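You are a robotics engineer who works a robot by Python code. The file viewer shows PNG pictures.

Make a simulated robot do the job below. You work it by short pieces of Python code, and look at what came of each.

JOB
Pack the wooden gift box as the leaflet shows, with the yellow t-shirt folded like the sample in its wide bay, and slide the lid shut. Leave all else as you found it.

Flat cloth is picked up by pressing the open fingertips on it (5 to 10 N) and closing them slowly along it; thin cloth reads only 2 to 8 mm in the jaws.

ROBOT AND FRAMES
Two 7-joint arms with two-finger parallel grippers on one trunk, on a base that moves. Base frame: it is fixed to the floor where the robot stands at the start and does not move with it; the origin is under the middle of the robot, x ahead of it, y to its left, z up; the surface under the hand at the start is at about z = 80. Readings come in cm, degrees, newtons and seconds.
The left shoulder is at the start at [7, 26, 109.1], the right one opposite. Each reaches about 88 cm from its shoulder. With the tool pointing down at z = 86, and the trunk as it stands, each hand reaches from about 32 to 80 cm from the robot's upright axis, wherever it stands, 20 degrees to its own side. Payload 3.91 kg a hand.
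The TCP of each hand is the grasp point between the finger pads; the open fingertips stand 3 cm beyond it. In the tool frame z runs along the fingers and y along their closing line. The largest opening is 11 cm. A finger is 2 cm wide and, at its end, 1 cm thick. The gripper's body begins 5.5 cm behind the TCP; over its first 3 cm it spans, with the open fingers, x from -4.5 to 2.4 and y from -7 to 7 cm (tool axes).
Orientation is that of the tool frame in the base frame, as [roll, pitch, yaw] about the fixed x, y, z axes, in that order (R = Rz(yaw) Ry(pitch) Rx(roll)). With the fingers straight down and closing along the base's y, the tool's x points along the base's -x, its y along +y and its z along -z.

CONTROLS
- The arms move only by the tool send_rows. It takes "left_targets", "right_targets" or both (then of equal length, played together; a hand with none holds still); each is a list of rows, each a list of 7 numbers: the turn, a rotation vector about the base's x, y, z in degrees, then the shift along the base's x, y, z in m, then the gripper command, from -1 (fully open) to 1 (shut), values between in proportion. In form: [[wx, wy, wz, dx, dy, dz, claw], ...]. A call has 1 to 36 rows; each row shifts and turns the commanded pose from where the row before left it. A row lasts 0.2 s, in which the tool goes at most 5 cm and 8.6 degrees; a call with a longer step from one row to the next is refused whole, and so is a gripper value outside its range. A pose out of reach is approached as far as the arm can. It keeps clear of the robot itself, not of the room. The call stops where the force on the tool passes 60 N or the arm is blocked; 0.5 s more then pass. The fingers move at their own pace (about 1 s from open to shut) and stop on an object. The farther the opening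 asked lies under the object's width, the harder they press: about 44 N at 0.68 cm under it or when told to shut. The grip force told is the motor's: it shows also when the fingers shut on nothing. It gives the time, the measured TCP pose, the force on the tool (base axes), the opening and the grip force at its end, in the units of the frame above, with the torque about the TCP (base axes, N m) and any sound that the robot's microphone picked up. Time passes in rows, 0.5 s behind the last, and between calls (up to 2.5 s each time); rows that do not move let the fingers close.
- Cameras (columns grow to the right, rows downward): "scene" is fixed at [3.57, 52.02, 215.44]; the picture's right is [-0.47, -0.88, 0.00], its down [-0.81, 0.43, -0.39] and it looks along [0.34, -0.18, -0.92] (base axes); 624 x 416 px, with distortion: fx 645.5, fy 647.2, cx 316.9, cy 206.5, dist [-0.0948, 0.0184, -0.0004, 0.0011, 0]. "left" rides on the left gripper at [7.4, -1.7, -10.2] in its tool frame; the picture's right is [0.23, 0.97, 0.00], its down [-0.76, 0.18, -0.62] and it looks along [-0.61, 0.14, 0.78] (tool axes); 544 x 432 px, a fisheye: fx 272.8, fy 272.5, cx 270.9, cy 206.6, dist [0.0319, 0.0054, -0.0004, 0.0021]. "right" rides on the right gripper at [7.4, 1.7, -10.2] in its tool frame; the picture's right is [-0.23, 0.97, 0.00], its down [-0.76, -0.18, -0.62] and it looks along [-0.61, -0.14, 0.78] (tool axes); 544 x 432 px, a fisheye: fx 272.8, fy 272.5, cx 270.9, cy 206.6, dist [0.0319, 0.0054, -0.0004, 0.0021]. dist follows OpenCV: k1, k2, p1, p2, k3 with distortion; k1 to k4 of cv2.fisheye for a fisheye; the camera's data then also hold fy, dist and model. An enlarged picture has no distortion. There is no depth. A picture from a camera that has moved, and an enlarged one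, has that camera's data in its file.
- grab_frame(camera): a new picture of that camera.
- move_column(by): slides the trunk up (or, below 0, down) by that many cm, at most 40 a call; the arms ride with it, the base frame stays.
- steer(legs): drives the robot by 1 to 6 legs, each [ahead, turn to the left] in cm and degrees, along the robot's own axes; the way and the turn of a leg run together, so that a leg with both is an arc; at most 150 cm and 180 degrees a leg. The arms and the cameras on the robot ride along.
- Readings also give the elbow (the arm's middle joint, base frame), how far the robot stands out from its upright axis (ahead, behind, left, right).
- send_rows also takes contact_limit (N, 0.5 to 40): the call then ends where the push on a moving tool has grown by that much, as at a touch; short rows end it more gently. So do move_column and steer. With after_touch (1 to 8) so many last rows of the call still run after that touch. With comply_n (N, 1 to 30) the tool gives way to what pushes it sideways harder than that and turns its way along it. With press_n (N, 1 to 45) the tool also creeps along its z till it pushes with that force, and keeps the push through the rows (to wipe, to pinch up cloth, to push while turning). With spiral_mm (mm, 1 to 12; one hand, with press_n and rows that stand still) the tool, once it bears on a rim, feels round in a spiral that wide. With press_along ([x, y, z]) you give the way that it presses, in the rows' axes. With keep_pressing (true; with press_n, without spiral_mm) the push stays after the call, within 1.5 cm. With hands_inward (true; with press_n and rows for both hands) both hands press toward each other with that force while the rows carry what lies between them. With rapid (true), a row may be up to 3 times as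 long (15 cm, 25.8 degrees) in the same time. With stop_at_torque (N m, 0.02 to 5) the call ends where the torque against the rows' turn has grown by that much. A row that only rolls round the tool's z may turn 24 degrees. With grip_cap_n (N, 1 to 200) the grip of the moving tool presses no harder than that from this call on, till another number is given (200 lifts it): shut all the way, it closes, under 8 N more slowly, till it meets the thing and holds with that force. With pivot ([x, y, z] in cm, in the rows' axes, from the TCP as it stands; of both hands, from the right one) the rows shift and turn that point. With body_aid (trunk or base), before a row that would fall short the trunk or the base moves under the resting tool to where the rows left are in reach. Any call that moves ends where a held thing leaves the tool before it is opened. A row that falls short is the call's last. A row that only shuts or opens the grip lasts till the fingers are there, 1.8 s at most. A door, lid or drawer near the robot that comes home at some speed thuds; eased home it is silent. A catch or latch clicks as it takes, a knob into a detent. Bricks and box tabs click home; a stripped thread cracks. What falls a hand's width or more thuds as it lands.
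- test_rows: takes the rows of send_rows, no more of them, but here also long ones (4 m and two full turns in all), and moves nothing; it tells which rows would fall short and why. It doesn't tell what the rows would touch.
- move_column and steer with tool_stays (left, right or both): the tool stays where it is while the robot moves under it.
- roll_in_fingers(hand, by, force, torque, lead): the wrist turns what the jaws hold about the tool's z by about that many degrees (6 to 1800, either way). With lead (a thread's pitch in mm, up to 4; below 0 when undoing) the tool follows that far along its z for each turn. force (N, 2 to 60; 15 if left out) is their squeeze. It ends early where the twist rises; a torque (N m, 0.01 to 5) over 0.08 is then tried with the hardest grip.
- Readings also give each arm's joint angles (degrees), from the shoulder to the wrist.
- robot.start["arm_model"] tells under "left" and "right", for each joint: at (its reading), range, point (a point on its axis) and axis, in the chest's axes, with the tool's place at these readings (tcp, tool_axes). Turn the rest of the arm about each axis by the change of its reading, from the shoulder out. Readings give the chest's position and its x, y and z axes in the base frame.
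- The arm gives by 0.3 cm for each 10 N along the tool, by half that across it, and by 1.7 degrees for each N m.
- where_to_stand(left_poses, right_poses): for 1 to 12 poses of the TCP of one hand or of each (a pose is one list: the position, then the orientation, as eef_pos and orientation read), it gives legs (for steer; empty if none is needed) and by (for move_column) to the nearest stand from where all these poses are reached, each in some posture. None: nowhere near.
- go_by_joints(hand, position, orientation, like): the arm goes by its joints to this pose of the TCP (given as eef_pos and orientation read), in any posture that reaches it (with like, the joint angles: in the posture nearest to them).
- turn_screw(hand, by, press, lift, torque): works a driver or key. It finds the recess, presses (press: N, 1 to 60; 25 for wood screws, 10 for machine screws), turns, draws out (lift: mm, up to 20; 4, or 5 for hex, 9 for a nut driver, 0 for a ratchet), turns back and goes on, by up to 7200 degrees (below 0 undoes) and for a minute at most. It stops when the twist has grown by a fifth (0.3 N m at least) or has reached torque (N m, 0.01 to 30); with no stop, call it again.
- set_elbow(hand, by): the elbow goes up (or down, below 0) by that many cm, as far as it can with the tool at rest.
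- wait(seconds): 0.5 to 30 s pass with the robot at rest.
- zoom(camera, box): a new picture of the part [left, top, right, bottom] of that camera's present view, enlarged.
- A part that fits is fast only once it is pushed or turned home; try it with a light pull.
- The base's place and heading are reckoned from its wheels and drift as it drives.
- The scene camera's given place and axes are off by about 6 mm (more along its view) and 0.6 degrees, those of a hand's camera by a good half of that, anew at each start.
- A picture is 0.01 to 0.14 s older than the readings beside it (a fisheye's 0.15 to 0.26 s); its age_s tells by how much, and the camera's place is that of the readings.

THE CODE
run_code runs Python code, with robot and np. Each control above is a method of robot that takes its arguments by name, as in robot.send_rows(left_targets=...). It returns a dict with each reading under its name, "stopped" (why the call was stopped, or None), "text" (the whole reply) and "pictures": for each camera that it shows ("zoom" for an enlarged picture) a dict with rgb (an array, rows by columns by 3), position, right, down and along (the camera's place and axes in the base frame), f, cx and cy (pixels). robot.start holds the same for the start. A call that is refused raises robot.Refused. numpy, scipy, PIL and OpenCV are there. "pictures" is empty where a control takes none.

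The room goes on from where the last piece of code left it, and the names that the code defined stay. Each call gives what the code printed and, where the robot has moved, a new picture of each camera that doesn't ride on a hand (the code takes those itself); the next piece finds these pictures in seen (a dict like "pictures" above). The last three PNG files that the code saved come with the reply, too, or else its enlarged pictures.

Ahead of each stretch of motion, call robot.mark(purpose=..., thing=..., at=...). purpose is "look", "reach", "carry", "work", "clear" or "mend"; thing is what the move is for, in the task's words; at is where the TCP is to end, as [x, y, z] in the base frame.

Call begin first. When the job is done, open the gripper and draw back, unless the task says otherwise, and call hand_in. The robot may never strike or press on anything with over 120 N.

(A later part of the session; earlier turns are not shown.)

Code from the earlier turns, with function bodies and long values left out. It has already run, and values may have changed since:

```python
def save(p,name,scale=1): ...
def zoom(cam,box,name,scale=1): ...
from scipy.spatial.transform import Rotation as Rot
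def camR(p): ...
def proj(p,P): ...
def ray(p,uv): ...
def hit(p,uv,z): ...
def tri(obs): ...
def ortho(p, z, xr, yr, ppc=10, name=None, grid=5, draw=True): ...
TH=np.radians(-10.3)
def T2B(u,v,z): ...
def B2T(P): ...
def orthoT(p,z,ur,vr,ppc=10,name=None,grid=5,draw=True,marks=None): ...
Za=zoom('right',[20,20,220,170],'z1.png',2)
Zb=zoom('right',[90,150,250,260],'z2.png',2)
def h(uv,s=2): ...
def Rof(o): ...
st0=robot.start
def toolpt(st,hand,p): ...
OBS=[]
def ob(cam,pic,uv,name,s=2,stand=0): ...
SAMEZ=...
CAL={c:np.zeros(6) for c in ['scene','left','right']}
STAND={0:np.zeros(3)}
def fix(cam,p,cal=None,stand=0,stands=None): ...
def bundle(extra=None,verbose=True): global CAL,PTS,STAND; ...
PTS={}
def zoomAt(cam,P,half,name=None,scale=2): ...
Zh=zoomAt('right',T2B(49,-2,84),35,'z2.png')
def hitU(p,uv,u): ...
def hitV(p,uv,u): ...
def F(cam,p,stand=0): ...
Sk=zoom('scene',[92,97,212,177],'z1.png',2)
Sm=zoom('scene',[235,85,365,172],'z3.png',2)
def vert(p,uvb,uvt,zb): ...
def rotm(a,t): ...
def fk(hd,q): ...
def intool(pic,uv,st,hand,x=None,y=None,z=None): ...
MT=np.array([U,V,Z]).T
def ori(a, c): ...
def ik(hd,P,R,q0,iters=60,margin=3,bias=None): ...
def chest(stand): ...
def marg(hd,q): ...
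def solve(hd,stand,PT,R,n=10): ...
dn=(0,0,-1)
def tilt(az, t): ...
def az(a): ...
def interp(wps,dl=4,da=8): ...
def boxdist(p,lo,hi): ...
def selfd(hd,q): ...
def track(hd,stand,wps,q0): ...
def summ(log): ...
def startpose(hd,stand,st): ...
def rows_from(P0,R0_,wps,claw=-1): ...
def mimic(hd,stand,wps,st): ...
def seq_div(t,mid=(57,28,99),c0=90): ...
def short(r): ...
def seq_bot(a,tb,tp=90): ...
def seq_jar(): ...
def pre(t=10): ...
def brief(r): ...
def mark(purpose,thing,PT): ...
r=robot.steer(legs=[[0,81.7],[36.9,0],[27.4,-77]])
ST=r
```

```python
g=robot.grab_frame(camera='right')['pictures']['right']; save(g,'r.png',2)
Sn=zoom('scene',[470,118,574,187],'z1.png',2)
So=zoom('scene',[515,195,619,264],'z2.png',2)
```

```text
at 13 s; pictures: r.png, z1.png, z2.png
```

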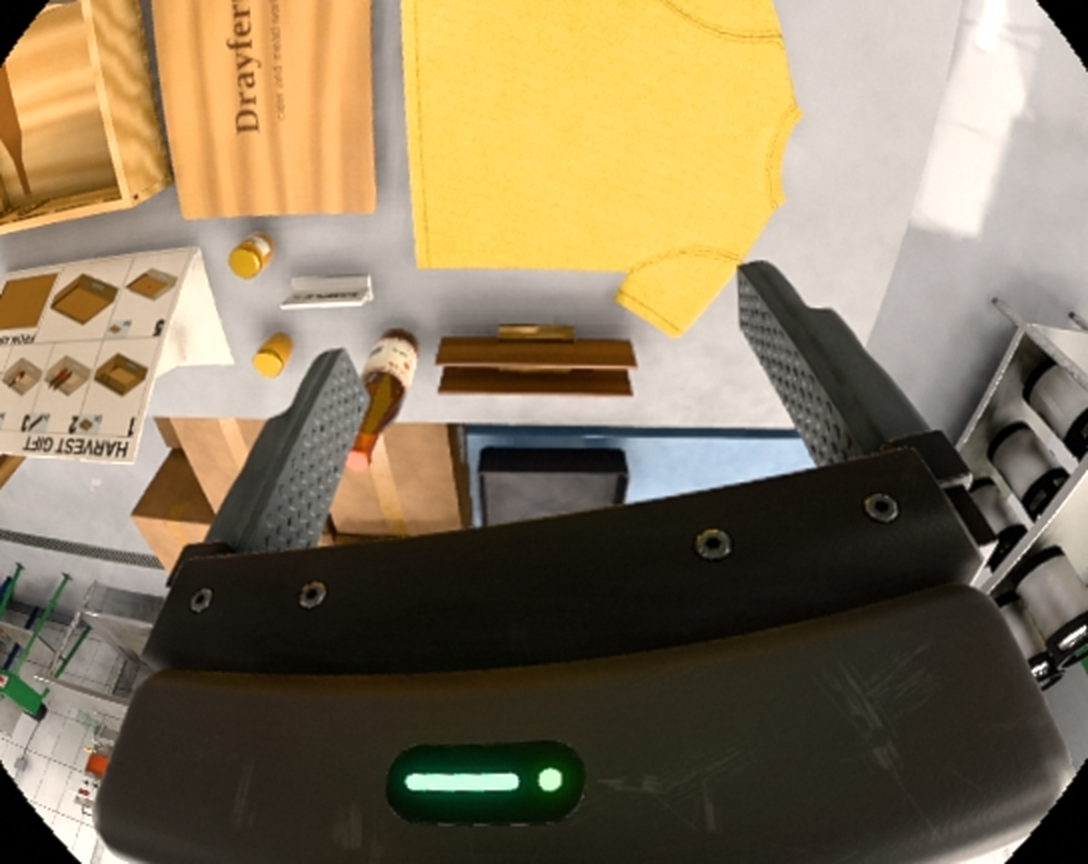

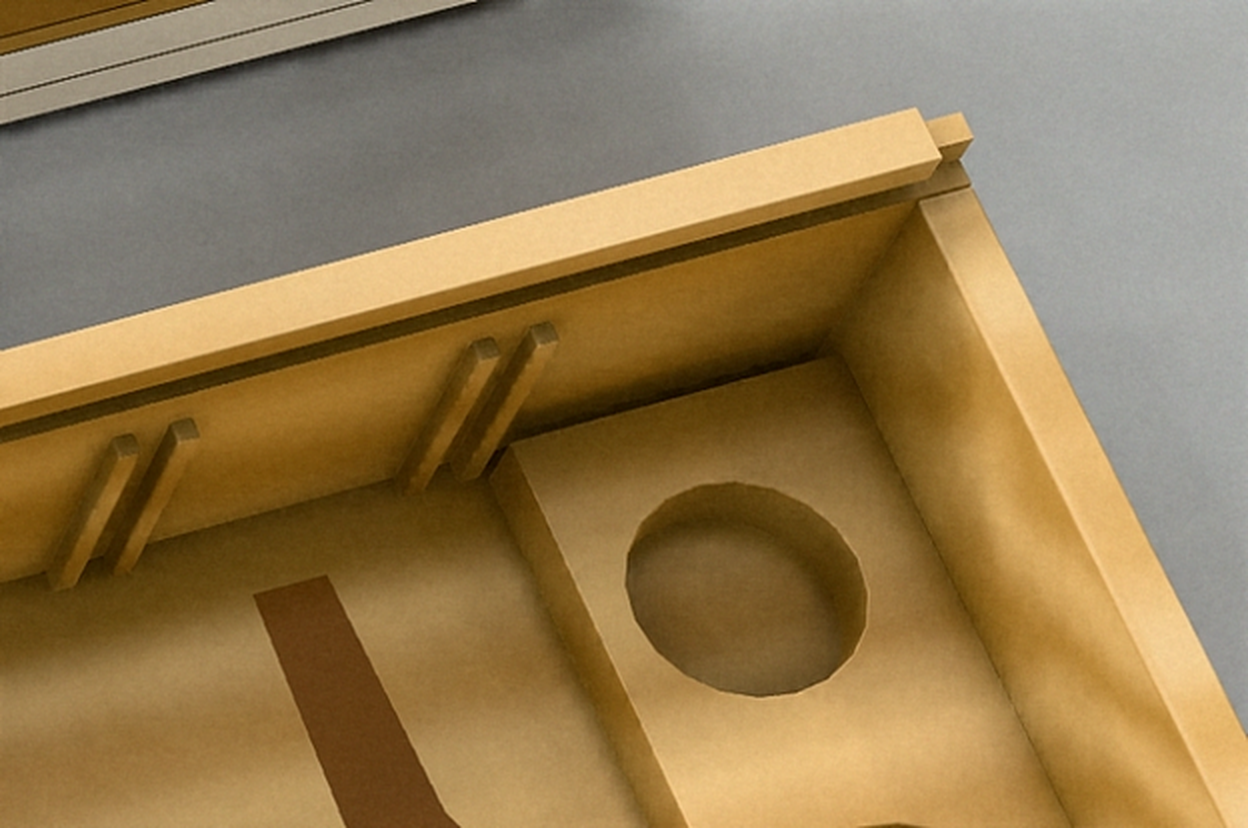

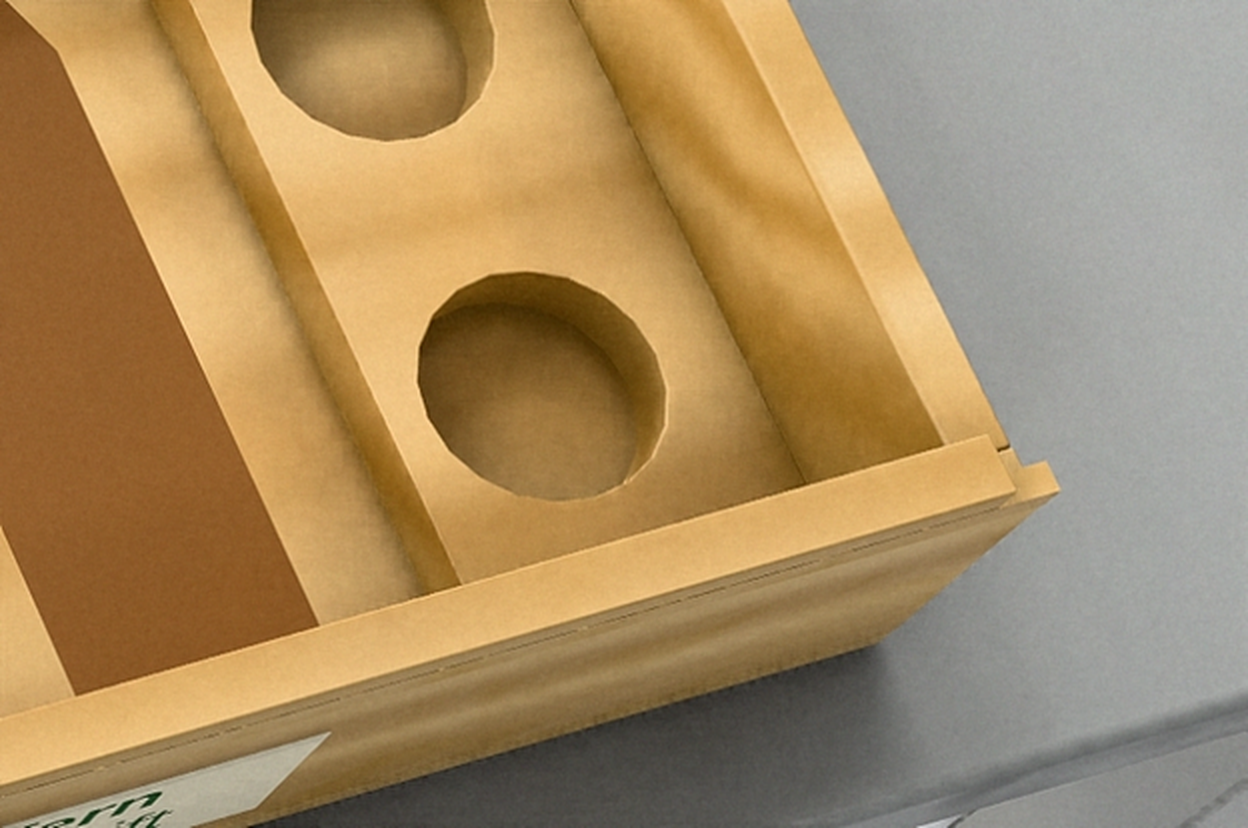

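```python
A1=zoom('right',[195,115,365,215],'z1.png',2)
A2=zoom('right',[45,40,195,190],'z2.png',2)
A3=zoom('right',[290,0,420,130],'z3.png',2)
```

```text
at 13 s; pictures: z1.png, z2.png, z3.png
```

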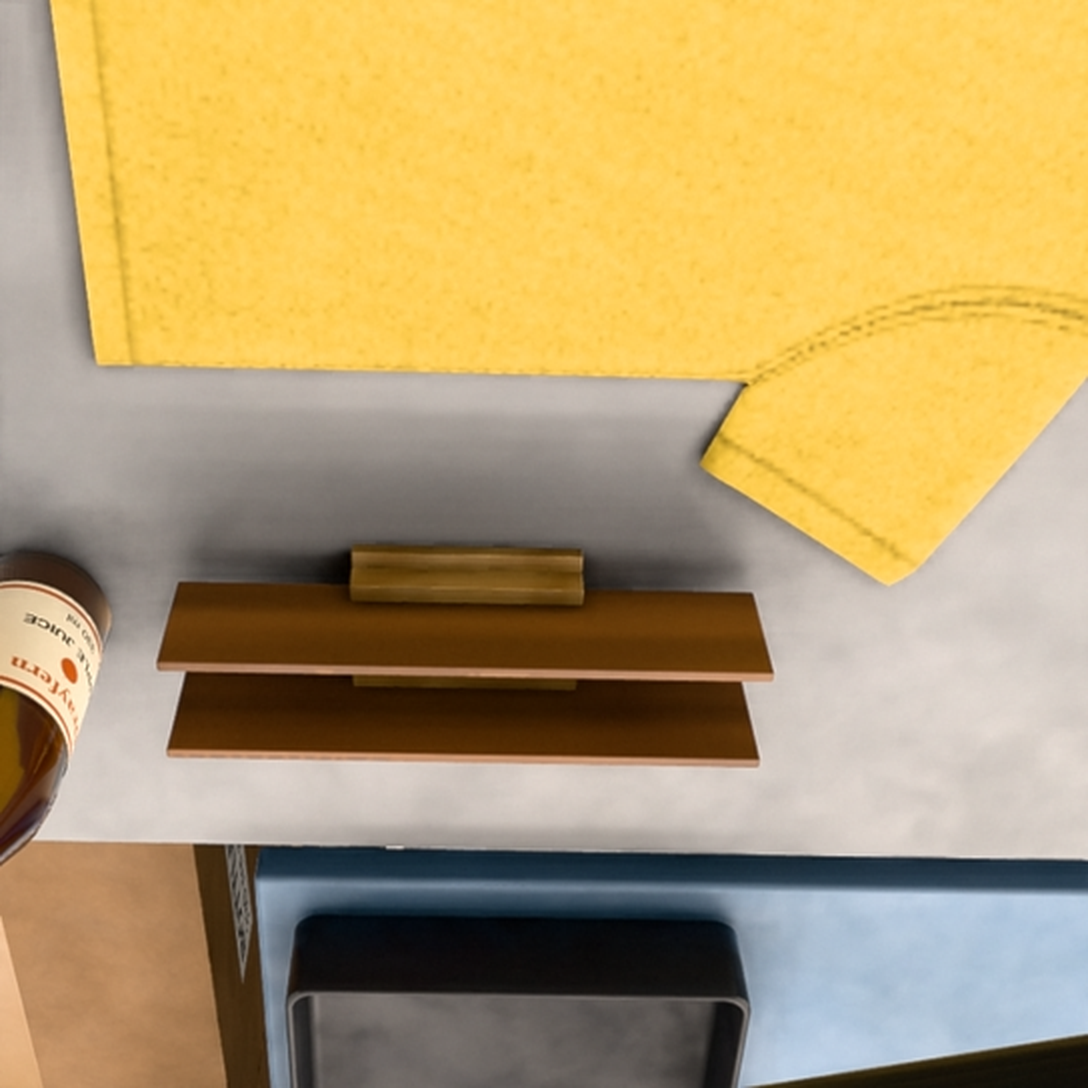

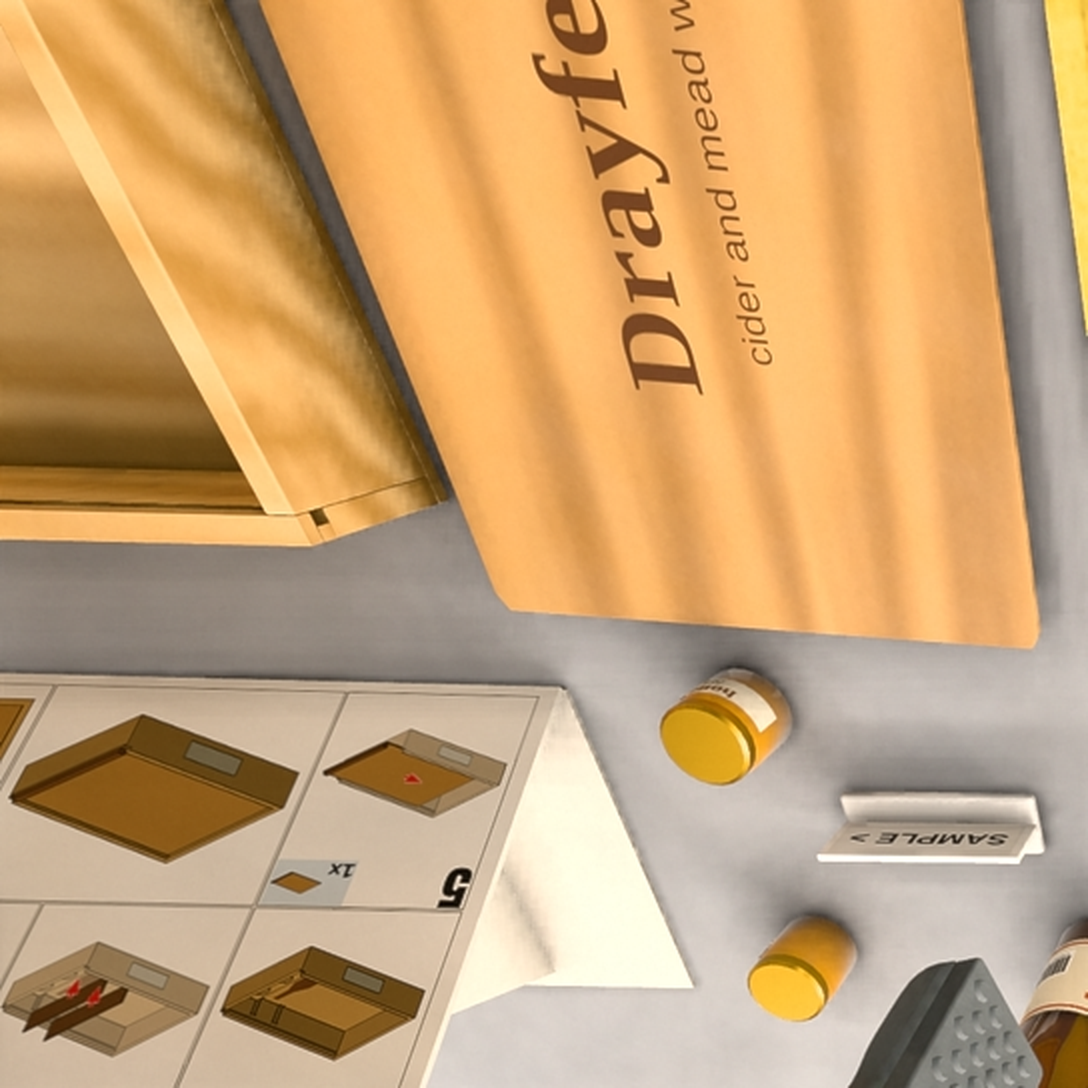

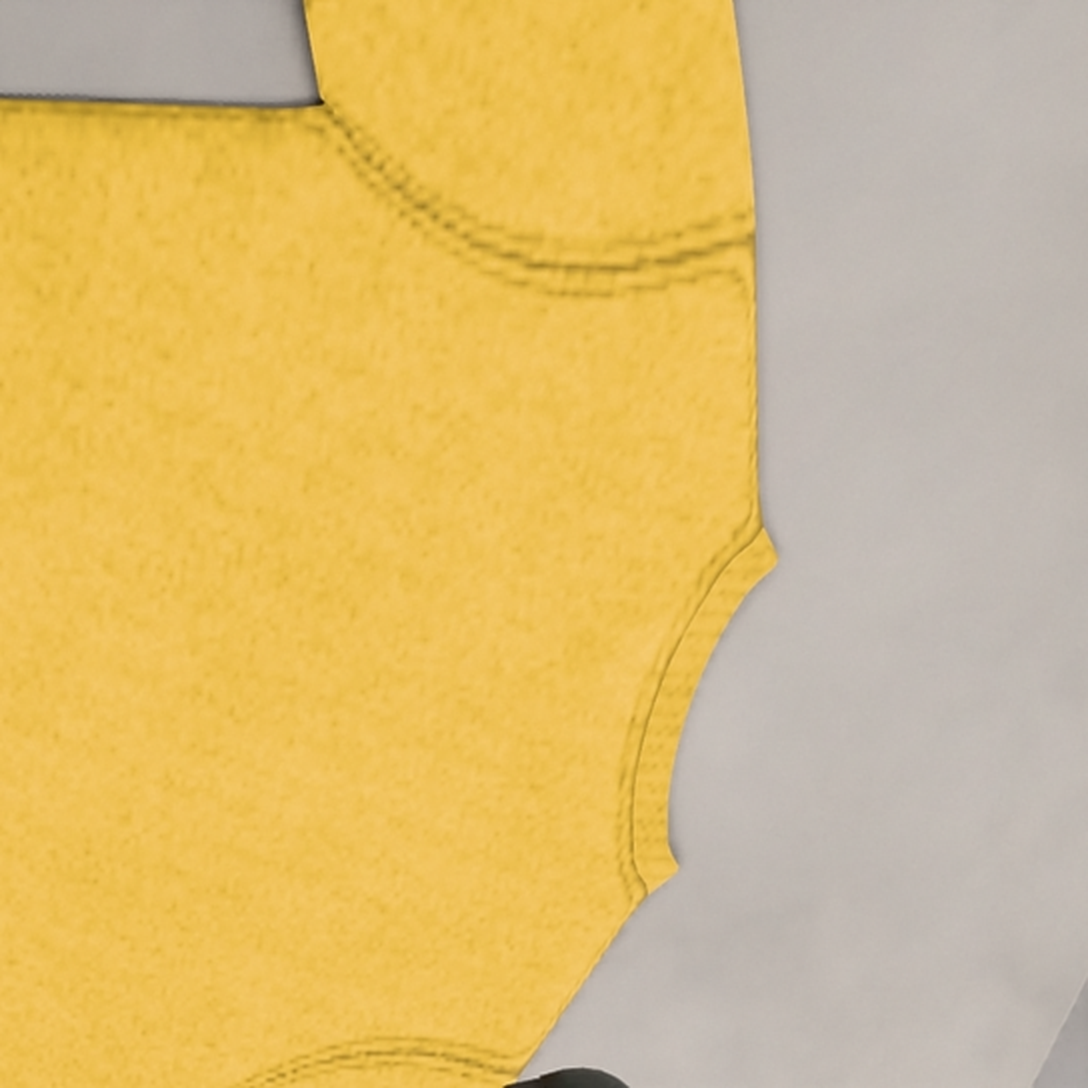

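```python
STAND[1]=np.zeros(3)
for uv,n in [((97,364),'shFhem'),((748,384),'shFpit'),((700,467),'shFs1'),((890,586),'shFs2'),((157,666),'d1R'),((774,677),'d1L'),((167,753),'d2R'),((759,764),'d2L'),((179,583),'d1Rb'),((752,593),'d1Lb')]: ob('right',A1,uv,n,stand=1)
for uv,n in [((315,546),'bFLo'),((267,514),'bFLi'),((702,396),'D'),((705,742),'jB'),((785,989),'jA'),((693,989),'leafB')]: ob('right',A2,uv,n,stand=1)
ob('right',A3,(325,103),'shNpit',stand=1)
for uv,n in [((82,549),'d1L'),((1190,272),'d1R'),((53,382),'d2L'),((1150,112),'d2R'),((172,686),'d1Lb'),((1237,418),'d1Rb')]: ob('scene',Sk,uv,n)
for uv,n in [((680,116),'jA'),((826,632),'jB'),((983,43),'leafB')]: ob('scene',Sm,uv,n)
for uv,n in [((918,107),'bFRo'),((942,158),'bFRi'),((746,589),'w3'),((327,575),'silN1'),((254,595),'silN2'),((123,444),'r1'),((184,427),'r2'),((485,347),'r3'),((543,332),'r4')]: ob('scene',Sn,uv,n)
for uv,n in [((1016,491),'bNRo'),((987,434),'bNRi'),((542,386),'w1')]: ob('scene',So,uv,n)
ob('right',Zb,(165,750),'bFRo');ob('right',Zb,(144,716),'bFRi');ob('right',Za,(232,449),'bNRo');ob('right',Za,(266,502),'bNRi');ob('right',Zb,(339,391),'w3');ob('right',Zh,(150,278),'silN2')
ob('right',Zh,(405,710),'r1');ob('right',Zh,(283,714),'r2')
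SAMEZ[0][0].extend(['bFRo','bFRi','bNRo','bNRi']); SAMEZ[3][0].append('w3'); SAMEZ.append((['d1L','d1R','d2L','d2R'],0.03)); SAMEZ.append((['r1','r2','r3','r4'],0.03)); SAMEZ.append((['silN1','silN2'],0.03))
bundle()
```

```text
cost 44.56136836300395 tip [0.96 2.56]
scene [-0.2   0.6   1.01  0.47 -0.3  -0.31]
left [ 0.38  0.28 -0.1   0.11 -0.06 -0.05]
right [ 0.02 -0.14 -0.07  0.01 -0.03  0.03]
stand 1 [ 1.03 -0.97 -0.19]
D [50.88 26.58 82.72] [45.31 35.25 82.72] [0.01, 0.02, 0.06, 0.14]
bFLi [51.67  9.6  89.29] [49.12 18.68 89.29] [0.02, 0.02, 0.04]
bFLo [53.11 10.56 89.25] [50.37 19.89 89.25] [0.07, 0.03, 0.02, 0.06]
bFRi [ 44.85 -27.79  89.27] [ 49.1  -19.33  89.27] [0.02, 0.02]
bFRo [ 46.01 -28.03  89.28] [ 50.28 -19.35  89.28] [0.03, 0.03]
bNLb [25.82 15.42 80.1 ] [22.65 19.79 80.1 ] [0.1, 0.03]
bNLi [26.76 14.25 89.28] [23.78 18.81 89.28] [0.03, 0.02]
bNLo [25.78 15.59 89.28] [22.58 19.95 89.28] [0.03, 0.02]
bNRi [ 19.83 -23.21  89.27] [ 23.66 -19.29  89.27] [0.02, 0.01]
bNRo [ 18.66 -22.98  89.27] [ 22.47 -19.28  89.27] [0.03, 0.02]
d1L [87.23 65.22 87.59] [74.16 79.77 87.59] [0.0, 0.0]
d1Lb [80.36 64.13 92.01] [67.59 77.46 92.01] [0.0, 0.0]
d1R [82.68 40.53 87.59] [74.1  54.66 87.59] [0.0, 0.0]
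d1Rb [82.62 40.51 81.04] [74.05 54.63 81.04] [0.04, 0.04]
d2L [91.57 64.39 87.59] [78.58 79.73 87.59] [0.02, 0.02]
d2R [86.98 39.71 87.59] [78.48 54.62 87.59] [0.01, 0.01]
jA [79.46 16.65 85.69] [75.2  30.59 85.69] [0.1, 0.12]
jB [64.88 19.97 85.63] [60.26 31.25 85.63] [0.09, 0.15]
leafB [81.05  7.21 80.67] [78.46 21.58 80.67] [0.06, 0.08]
lidNL [25.83 46.45 82.68] [17.11 50.32 82.68] [0.04, 0.03]
lidNR [19.74 20.78 82.64] [15.71 23.98 82.64] [0.07, 0.03]
n [33.83 30.62 82.7 ] [27.81 36.17 82.7 ] [0.03, 0.09, 0.08]
r1 [ 47.58 -11.7   86.65] [48.91 -3.   86.65] [0.02, 0.02]
r2 [ 47.36 -12.92  86.65] [48.91 -4.25 86.65] [0.0, 0.0]
r3 [ 46.21 -19.1   86.65] [ 48.88 -10.53  86.65] [0.0]
r4 [ 45.98 -20.29  86.65] [ 48.87 -11.74  86.65] [0.0]
shFhem [72.68 39.82 80.39] [64.38 52.17 80.39] [0.02, 0.02]
shFpit [77.87 65.64 80.11] [64.88 78.51 80.11] [0.04, 0.05, 0.05]
shFs1 [81.03 63.45 80.42] [68.38 76.92 80.42] [0.05, 0.06, 0.05]
shFs2 [88.23 71.3  80.27] [74.06 85.93 80.27] [0.06, 0.04, 0.07]
shNhem [39.92 45.95 80.31] [31.06 52.35 80.31] [0.0]
shNpit [44.56 71.92 80.18] [30.98 78.73 80.18] [0.04, 0.04, 0.03]
shNs1 [40.9  71.   80.38] [27.54 77.17 80.38] [0.02, 0.02]
shNs2 [36.88 80.89 80.38] [21.82 86.18 80.38] [0.01, 0.01]
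shoulderL [ 36.68 -11.5   81.19] [38.14 -4.76 81.19] [0.05, 0.05]
silN1 [ 45.13 -16.44  81.1 ] [47.34 -8.11 81.1 ] [0.0]
silN2 [ 45.41 -14.91  81.1 ] [47.35 -6.55 81.1 ] [0.01, 0.01]
w1 [ 25.28 -20.1   82.64] [ 28.47 -15.25  82.64] [0.04, 0.05, 0.05]
w2 [ 32.96 -21.49  82.63] [ 36.27 -15.25  82.63] [0.04, 0.04]
w3 [ 40.62 -22.89  82.62] [ 44.06 -15.26  82.62] [0.05, 0.05]
at 13 s; pictures: none, as the robot has not moved
```

```python
CUR=1
def standR(k=None):
    s=STAND[CUR if k is None else k]; return Rot.from_rotvec([0,0,s[2]],degrees=True).as_matrix(),np.array([s[0],s[1],0.])
def told(PT,R=None):
    Rs,t=standR(); P=Rs.T@(T2B(*PT)-t)
    return P if R is None else (P,Rs.T@R)
def pose(hd,st=None):
    st=st or ST; Rs,t=standR()
    return B2T(Rs@np.array(st[hd+'_eef_pos'])+t),Rs@Rof(st[hd+'_orientation']).as_matrix()
def claw(w): return float(np.clip(1-2*w/11.0,-1,1))
GRIP={'left':-1.0,'right':-1.0}
def W(P,R=None,g=None,v=4.4,n=None): return dict(P=None if P is None else np.array(P,float),R=R,g=g,v=v,n=n)
def traj(hd,wps,smooth=2.0,wmax=7.6,durs=None):
    P,R=pose(hd); g=GRIP[hd]; K=10; Ps=[P];Rs_=[R];Gs=[g]; ds=[]
    for j,w in enumerate(wps):
        P1=P if w['P'] is None else w['P']; R1=R if w['R'] is None else w['R']; g1=g if w['g'] is None else w['g']
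        rv=Rot.from_matrix(R1@R.T).as_rotvec()
        d=max(np.linalg.norm(P1-P)/w['v'],np.degrees(np.linalg.norm(rv))/wmax,w['n'] or 0.1)
        if durs is not None: d=durs[j]
        ds.append(d); n=int(np.ceil(d*K))
        for i in range(1,n+1):
            Ps.append(P+(P1-P)*i/n); Rs_.append(Rot.from_rotvec(rv*i/n).as_matrix()@R); Gs.append(g+(g1-g)*i/n)
        P,R,g=P1,R1,g1
    m=max(1,int(smooth*K)); A=np.concatenate([np.array(Ps),np.array(Rs_).reshape(-1,9),np.array(Gs)[:,None]],1)
    A=np.concatenate([np.repeat(A[:1],m-1,0),A,np.repeat(A[-1:],m-1,0)]); cs=np.concatenate([np.zeros((1,13)),np.cumsum(A,0)]); A=(cs[m:]-cs[:-m])/m
    n=int(np.ceil((len(A)-1)/K)); idx=np.linspace(0,len(A)-1,n+1)[1:]
    out=[]
    for x in idx:
        i=int(min(np.floor(x),len(A)-2)); a=A[i]+(A[i+1]-A[i])*(x-i); u_,_,vt=np.linalg.svd(a[3:12].reshape(3,3))
        out.append((a[:3],u_@vt,float(np.clip(a[12],-1,1))))
    return out,ds
def torows(hd,tr):
    return rows_from(ST[hd+'_eef_pos'],Rof(ST[hd+'_orientation']).as_matrix(),[told(P,R)+(g,) for P,R,g in tr])
def test(**kw):
    args={}
    for hd,wps in kw.items():
        P,R=pose(hd); tr=[]
        for w in wps:
            P=P if w['P'] is None else w['P']; R=R if w['R'] is None else w['R']; tr.append((P,R,GRIP[hd]))
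        args[hd+'_targets']=torows(hd,tr)
    return robot.test_rows(**args)['text']
def send(rows,quiet=False,**kw):
    global ST
    n=len(next(iter(rows.values()))); k=int(np.ceil(n/36)); sz=int(np.ceil(n/k))
    for i in range(0,n,sz):
        r=robot.send_rows(**{hd+'_targets':rw[i:i+sz] for hd,rw in rows.items()},**kw); ST=r
        for hd,rw in rows.items(): GRIP[hd]=rw[i:i+sz][-1][6]
        if r['stopped']: break
    if not quiet: rep(r,list(rows))
    return r
def rep(r,hands=('left','right')):
    print('stopped:',r['stopped'],'| t',r.get('time'),'chest z',r['chest position'][2])
    for hd in hands:
        P,R=pose(hd,r); Rt=MT.T@R
        print(hd,'T',P.round(2),'z',Rt[:,2].round(3),'x',Rt[:,0].round(3),'F',(MT.T@np.array(r[hd+'_wrist_force'])).round(1),'M',(MT.T@np.array(r[hd+'_ft_torque'])).round(2),'w',r[hd+'_width'],'g',r[hd+'_grasp_force'],'\n   q',r[hd+'_joint angles'],'el',B2T(r[hd+'_elbow']).round())
    for k in r:
        if k not in st0: print('  ',k,':',r[k])
def go(smooth=2.0,check=True,opts=None,**kw):
    if len(kw)==2:
        ds=[traj(hd,w,smooth)[1] for hd,w in kw.items()]; durs=np.maximum(*ds)
    else: durs=None
    rows={hd:torows(hd,traj(hd,w,smooth,durs=durs)[0]) for hd,w in kw.items()}
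    if check:
        n=len(next(iter(rows.values())))
        t=robot.test_rows(**{hd+'_targets':rw for hd,rw in rows.items()})['text'] if n<=36 else test(**kw)
        if 'every row is in reach' not in t: print('NOT SENT:',t); return None
    return send(rows,**(opts or {}))
def mark(purpose,thing,PT): robot.mark(purpose=purpose,thing=thing,at=[float(round(a,1)) for a in told(PT)])
for t in (0,8,15):
    s=seq_div(t,mid=(58,28,99))
    print(t,test(right=[W(P,R) for P,R in s[:7]])[:200]); print(t,test(right=[W(P,R) for P,R in s[8:]])[:200]); print(t,test(right=[W(P,R) for P,R in [s[0],s[3],s[4],s[7],s[8],s[9],s[10],s[11],s[12]]])[:200])
```

```text
0 every row is in reach
0 right hand would fall short: row 2 (row 2: joint 3 at its end (1 is at the shoulder); short by 1.0 cm and 0.0 degrees; another posture of the arm reaches the last pose; with body_aid the robot looks f
0 right hand would fall short: row 6 (row 6: joint 3 at its end (1 is at the shoulder); short by 1.0 cm and 0.0 degrees; another posture of the arm reaches the last pose; with body_aid the robot looks f
8 every row is in reach
8 every row is in reach
8 every row is in reach
15 every row is in reach
15 every row is in reach
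15 every row is in reach
at 13 s; pictures: scene
```

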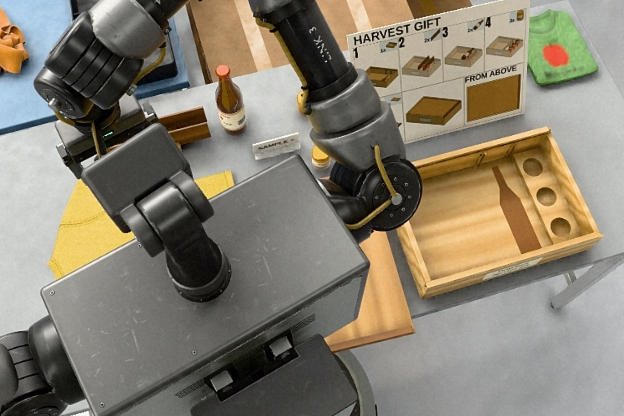

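```python
Rp=ori(tilt(90,10),az(90)); Rs=ori(tilt(0,10),az(0)); Rm=ori(tilt(45,10),az(45))
mark('reach','divider',(74.13,67.2,88))
r=go(right=[W((74.13,67.2,94),Rp,claw(2.8))])
g=robot.grab_frame(camera='right')['pictures']['right']; save(g,'r.png',2)
B1=zoom('right',[150,0,420,120],'z1.png',2)
B2=zoom('right',[190,110,350,280],'z2.png',2)
```

```text
stopped: None | t 16.8 chest z 135.1
right T [74.38 67.08 94.01] z [ 0.     0.17  -0.985] x [0.002 0.985 0.17 ] F [-0.2  0.1 -0.2] M [ 0.01 -0.04  0.  ] w 2.7 g 0.1 
   q [83.2, 3.6, -112.8, 61.8, -56.7, 7.1, -104.1] el [ 63.  44. 129.]
   right joints allow a turn about the tool's z of : [300.0, -90.0]
at 17 s; pictures: scene, r.png, z1.png, z2.png
```

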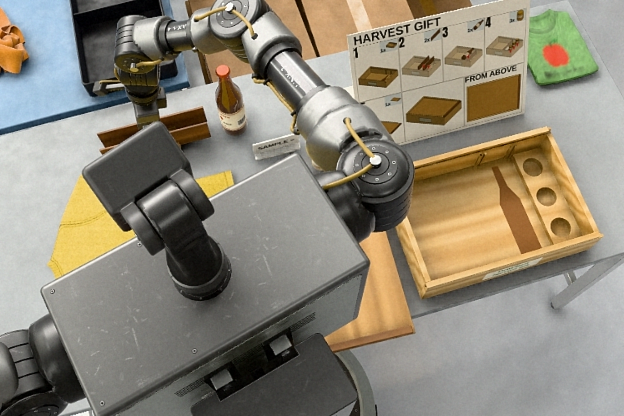

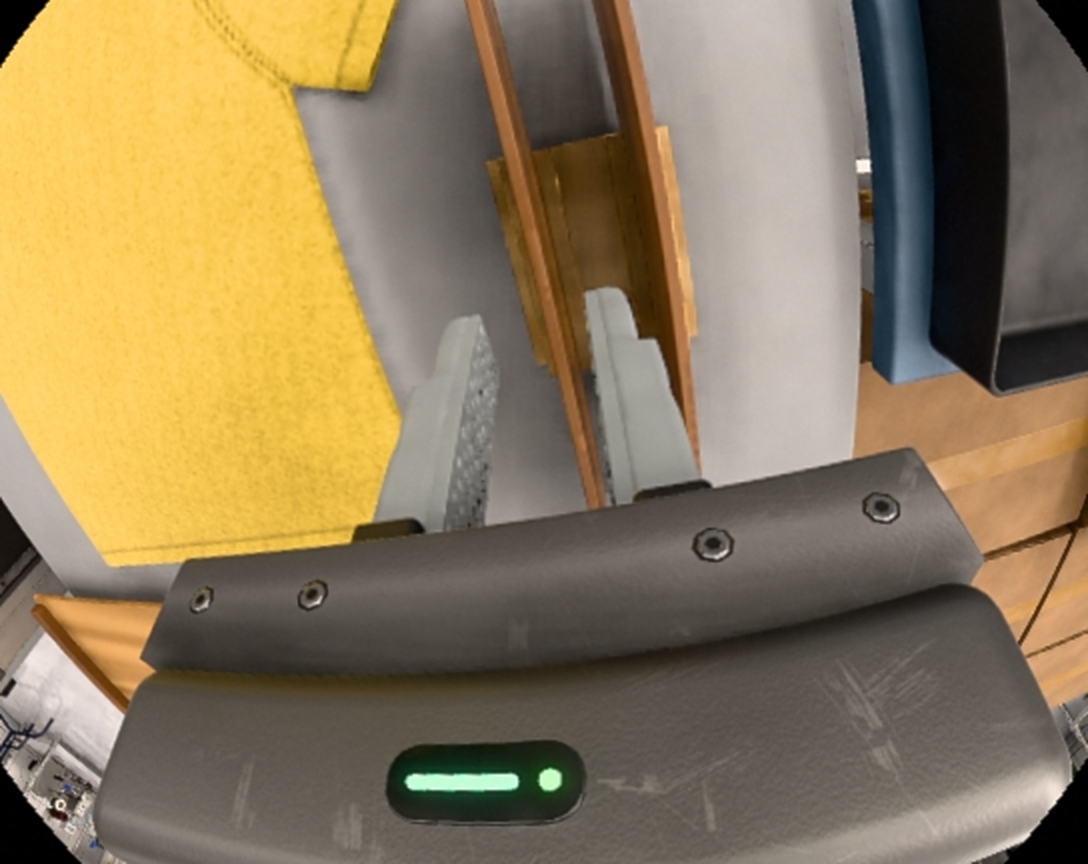

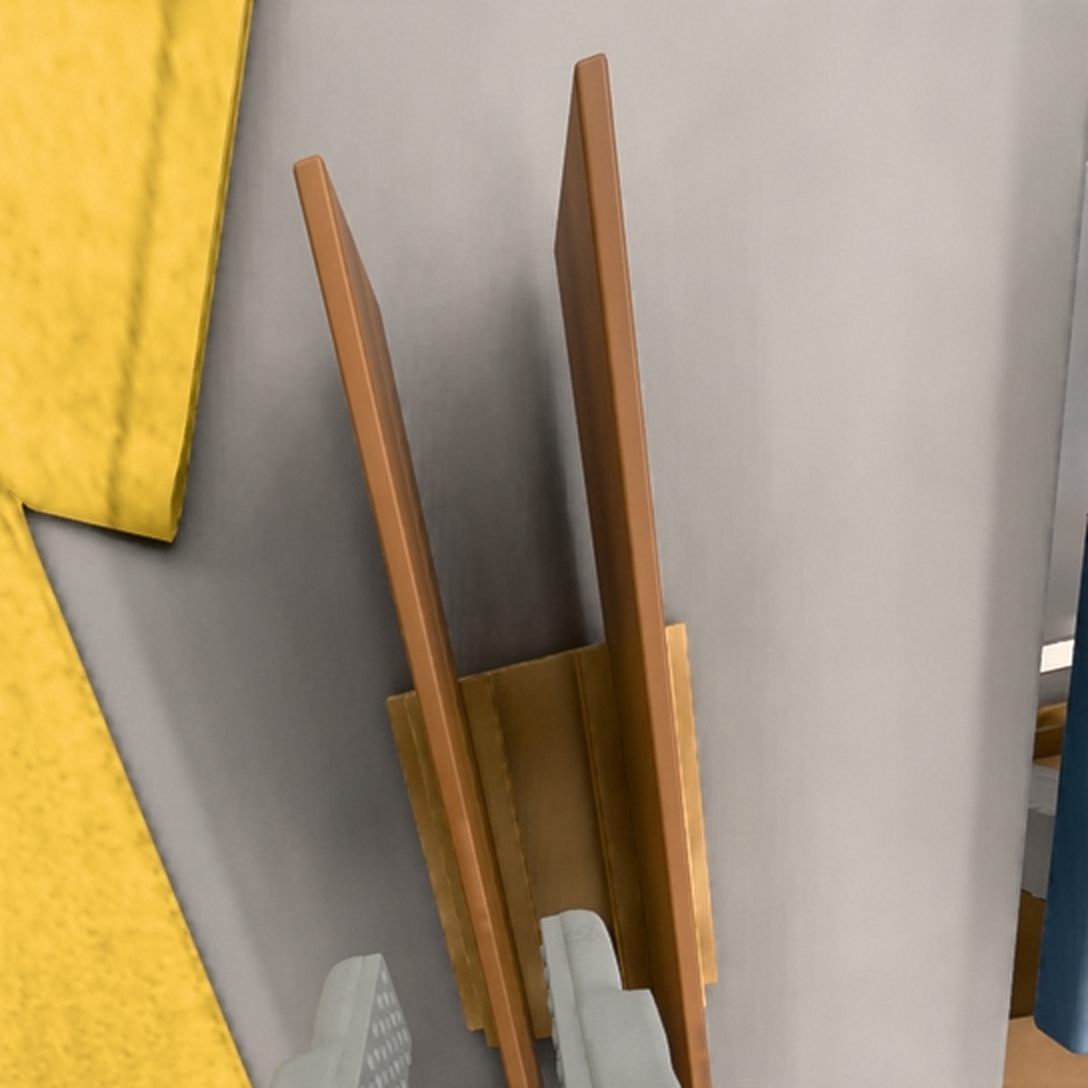

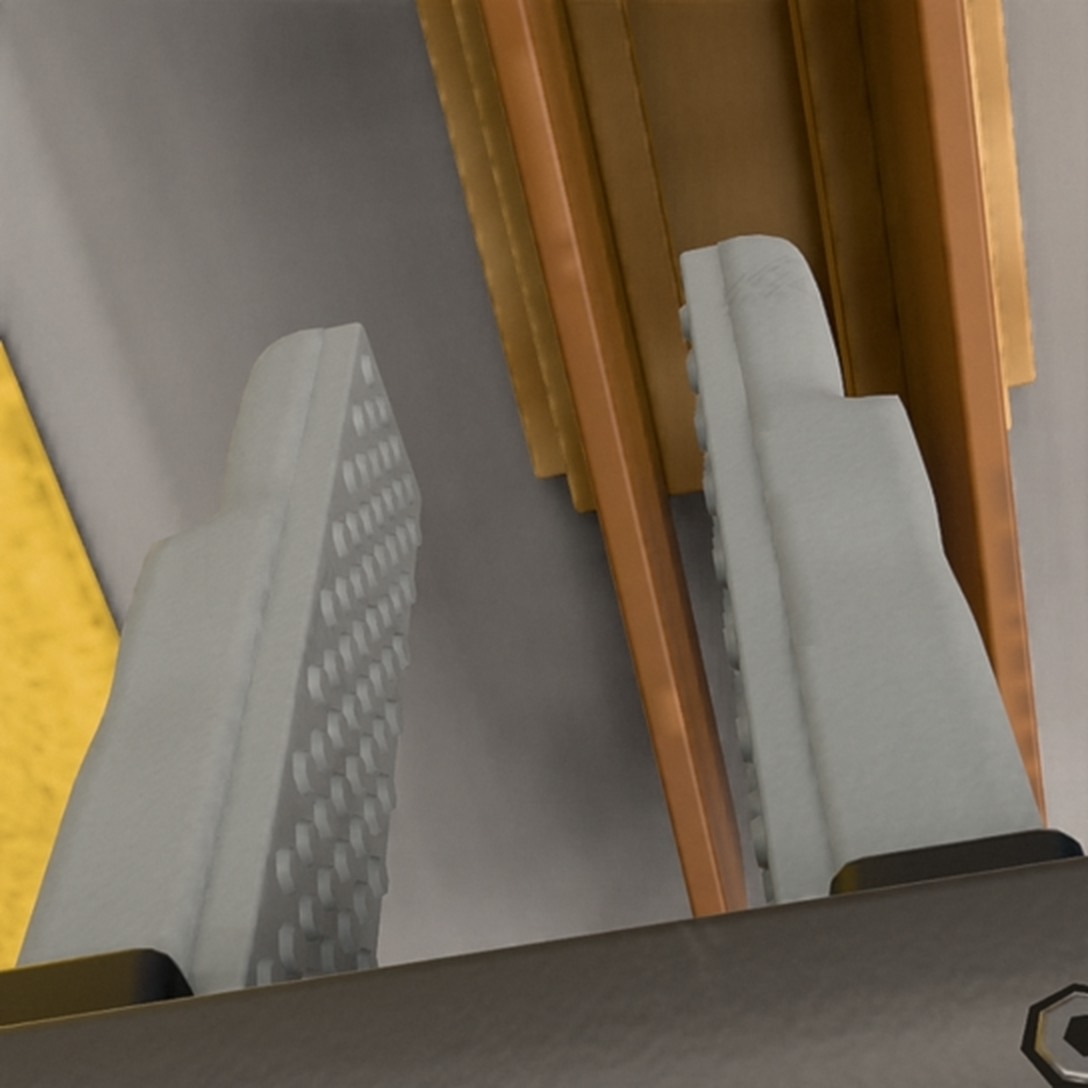

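```python
for uv,n in [((306,158),'d1L'),((591,57),'d2L'),((24,507),'shFpit'),((174,542),'shFs1')]: ob('right',B1,uv,n,stand=1)
OBS[:]=[o for o in OBS if o[3]!='d1Lb']; PTS.pop('d1Lb',None)
bundle(verbose=False)
print({c:CAL[c].round(2) for c in CAL},STAND)
for n in ['d1L','d1R','d2L','d2R','d1Rb','r1','r2','r3','r4','bNRi','bFRi','bNLi','bFLi']: print(n,B2T(PTS[n]).round(2))
b1=F('right',B1,1); b2=F('right',B2,1); zt=PTS['d1L'][2]
print([B2T(hit(b1,h(uv),zt)).round(2) for uv in [(293,163),(319,154),(577,62),(606,54)]])
print([B2T(hit(b2,h(uv),zt)).round(2) for uv in [(694,917),(724,912),(483,2),(530,2)]])
print(B2T(hitU(b1,h((556,248)),78.35)).round(2),B2T(hitU(b1,h((380,308)),74.3)).round(2))
print(pose('right')[0])
```

```text
{'scene': array([-0.24,  0.63,  1.  ,  0.53, -0.21, -0.3 ]), 'left': array([ 0.44,  0.26, -0.1 ,  0.1 , -0.09, -0.04]), 'right': array([ 0.07, -0.17, -0.08, -0.01, -0.05,  0.04])} {0: array([0., 0., 0.]), 1: array([ 1.02037269, -0.98653958, -0.17875609])}
d1L [74.47 79.88 87.18]
d1R [74.38 54.63 87.19]
d2L [78.92 79.86 87.18]
d2R [78.79 54.59 87.19]
d1Rb [74.13 54.63 80.96]
r1 [48.92 -2.99 86.65]
r2 [48.92 -4.24 86.65]
r3 [ 48.89 -10.52  86.65]
r4 [ 48.88 -11.74  86.65]
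bNRi [ 23.67 -19.28  89.25]
bFRi [ 49.12 -19.33  89.26]
bNLi [23.79 18.81 89.26]
bFLi [49.15 18.69 89.27]
[array([74.26, 79.87, 87.18]), array([74.69, 79.87, 87.18]), array([78.72, 79.86, 87.18]), array([79.15, 79.84, 87.18])]
[array([74.22, 57.99, 87.18]), array([74.65, 58.  , 87.18]), array([74.28, 70.36, 87.18]), array([74.76, 70.25, 87.18])]
[78.35 78.78 84.42] [74.3  81.99 73.33]
[74.35301935 67.0766756  94.01      ]
at 17 s; pictures: none, as the robot has not moved
```

```python
r=go(right=[W((74.45,67.1,87.4),Rp,v=2.5)],smooth=1.5)
r=send({'right':[[0,0,0,0,0,0,1.0]]})
B3=zoom('right',[150,0,420,120],'z1.png',2); stB3=ST
```

```text
stopped: None | t 18.2 chest z 135.11
right T [74.36 67.08 87.41] z [-0.     0.179 -0.984] x [-0.002  0.984  0.179] F [-0.3  0.2  0. ] M [-0.03 -0.03  0.  ] w 2.7 g 0.0 
   q [76.3, 0.2, -116.4, 51.5, -51.0, 8.2, -108.9] el [ 61.  46. 125.]
   right joints allow a turn about the tool's z of : [360.0, -80.0]
stopped: None | t 18.9 chest z 135.1
right T [74.37 67.1  87.41] z [ 0.001  0.179 -0.984] x [-0.002  0.984  0.179] F [-0.3  0.5  0. ] M [-0.03 -0.04  0.01] w 0.4 g 43.6 
   q [76.2, 0.2, -116.4, 51.4, -51.0, 8.2, -109.0] el [ 61.  46. 125.]
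   left_mean force : [0.06, -0.02, -0.01]
   right_mean force : [-0.15, 0.22, -0.05]
   right joints allow a turn about the tool's z of : [360.0, -80.0]
at 19 s; pictures: scene, z1.png
```

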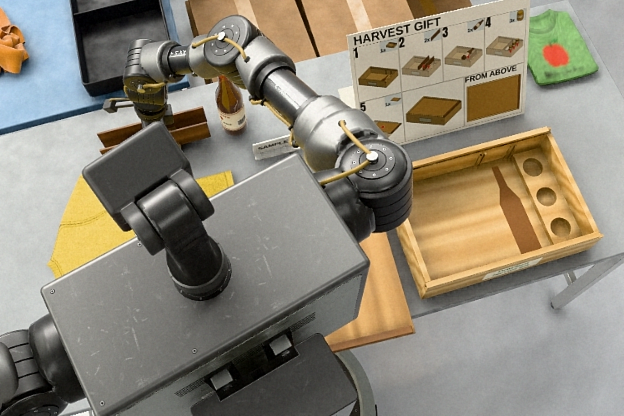

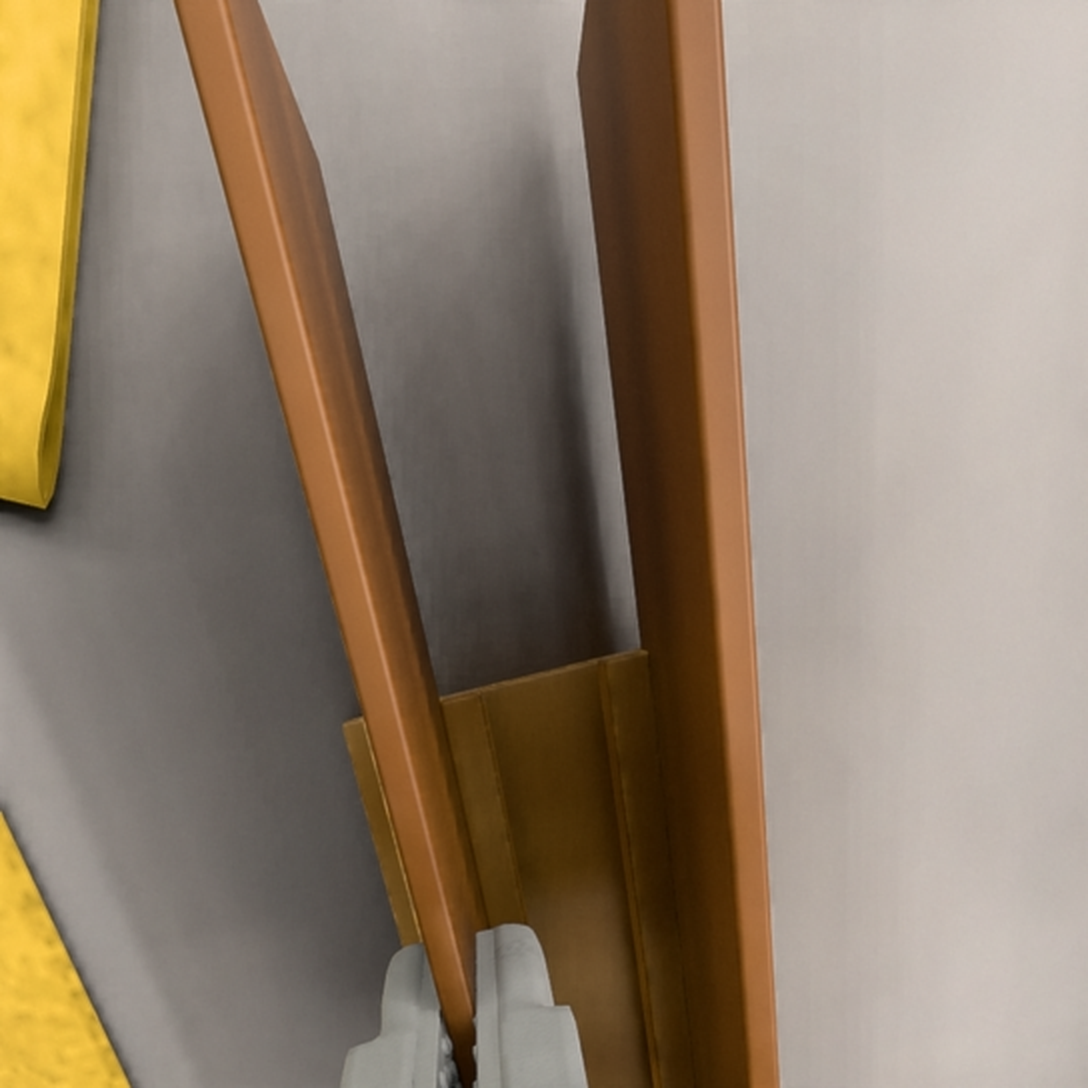

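```python
Pg,Rg=pose('right'); Rz=lambda a: Rot.from_rotvec([0,0,a],degrees=True).as_matrix()
mark('carry','divider',(36.22,-11.1,87.5))
r=go(right=[W(Pg+(0,0,7),v=3),W((64,63,99),Rz(-8)@Rg),W((57,28,99),Rz(-45)@Rg),W((36.22,-11.1,98),Rz(-90)@Rg),W((36.22,-11.1,96.8),v=2)])
g=robot.grab_frame(camera='right')['pictures']['right']; save(g,'r.png',1.5)
C1=zoom('right',[150,0,420,120],'z1.png',2); stC1=ST
C2=zoom('right',[190,110,350,280],'z2.png',2)
```

```text
stopped: stopped in row 22 (right hand): the held thing left the tool; the commanded pose is now the measured one | t 23.9 chest z 135.16
right T [43.38  2.22 98.33] z [ 0.171  0.047 -0.984] x [0.948 0.263 0.177] F [ 0.  -0.1 -0.1] M [ 0.02 -0.01  0.  ] w 0.0 g 34.1 
   q [83.2, 122.5, -115.0, 121.9, -51.1, -11.2, -97.9] el [ 18.  -3. 136.]
   right joints allow a turn about the tool's z of : [270.0, -70.0]
   stopped in row 22 (right hand) : the held thing left the tool; the commanded pose is now the measured one
at 24 s; pictures: scene, r.png, z1.png, z2.png
```

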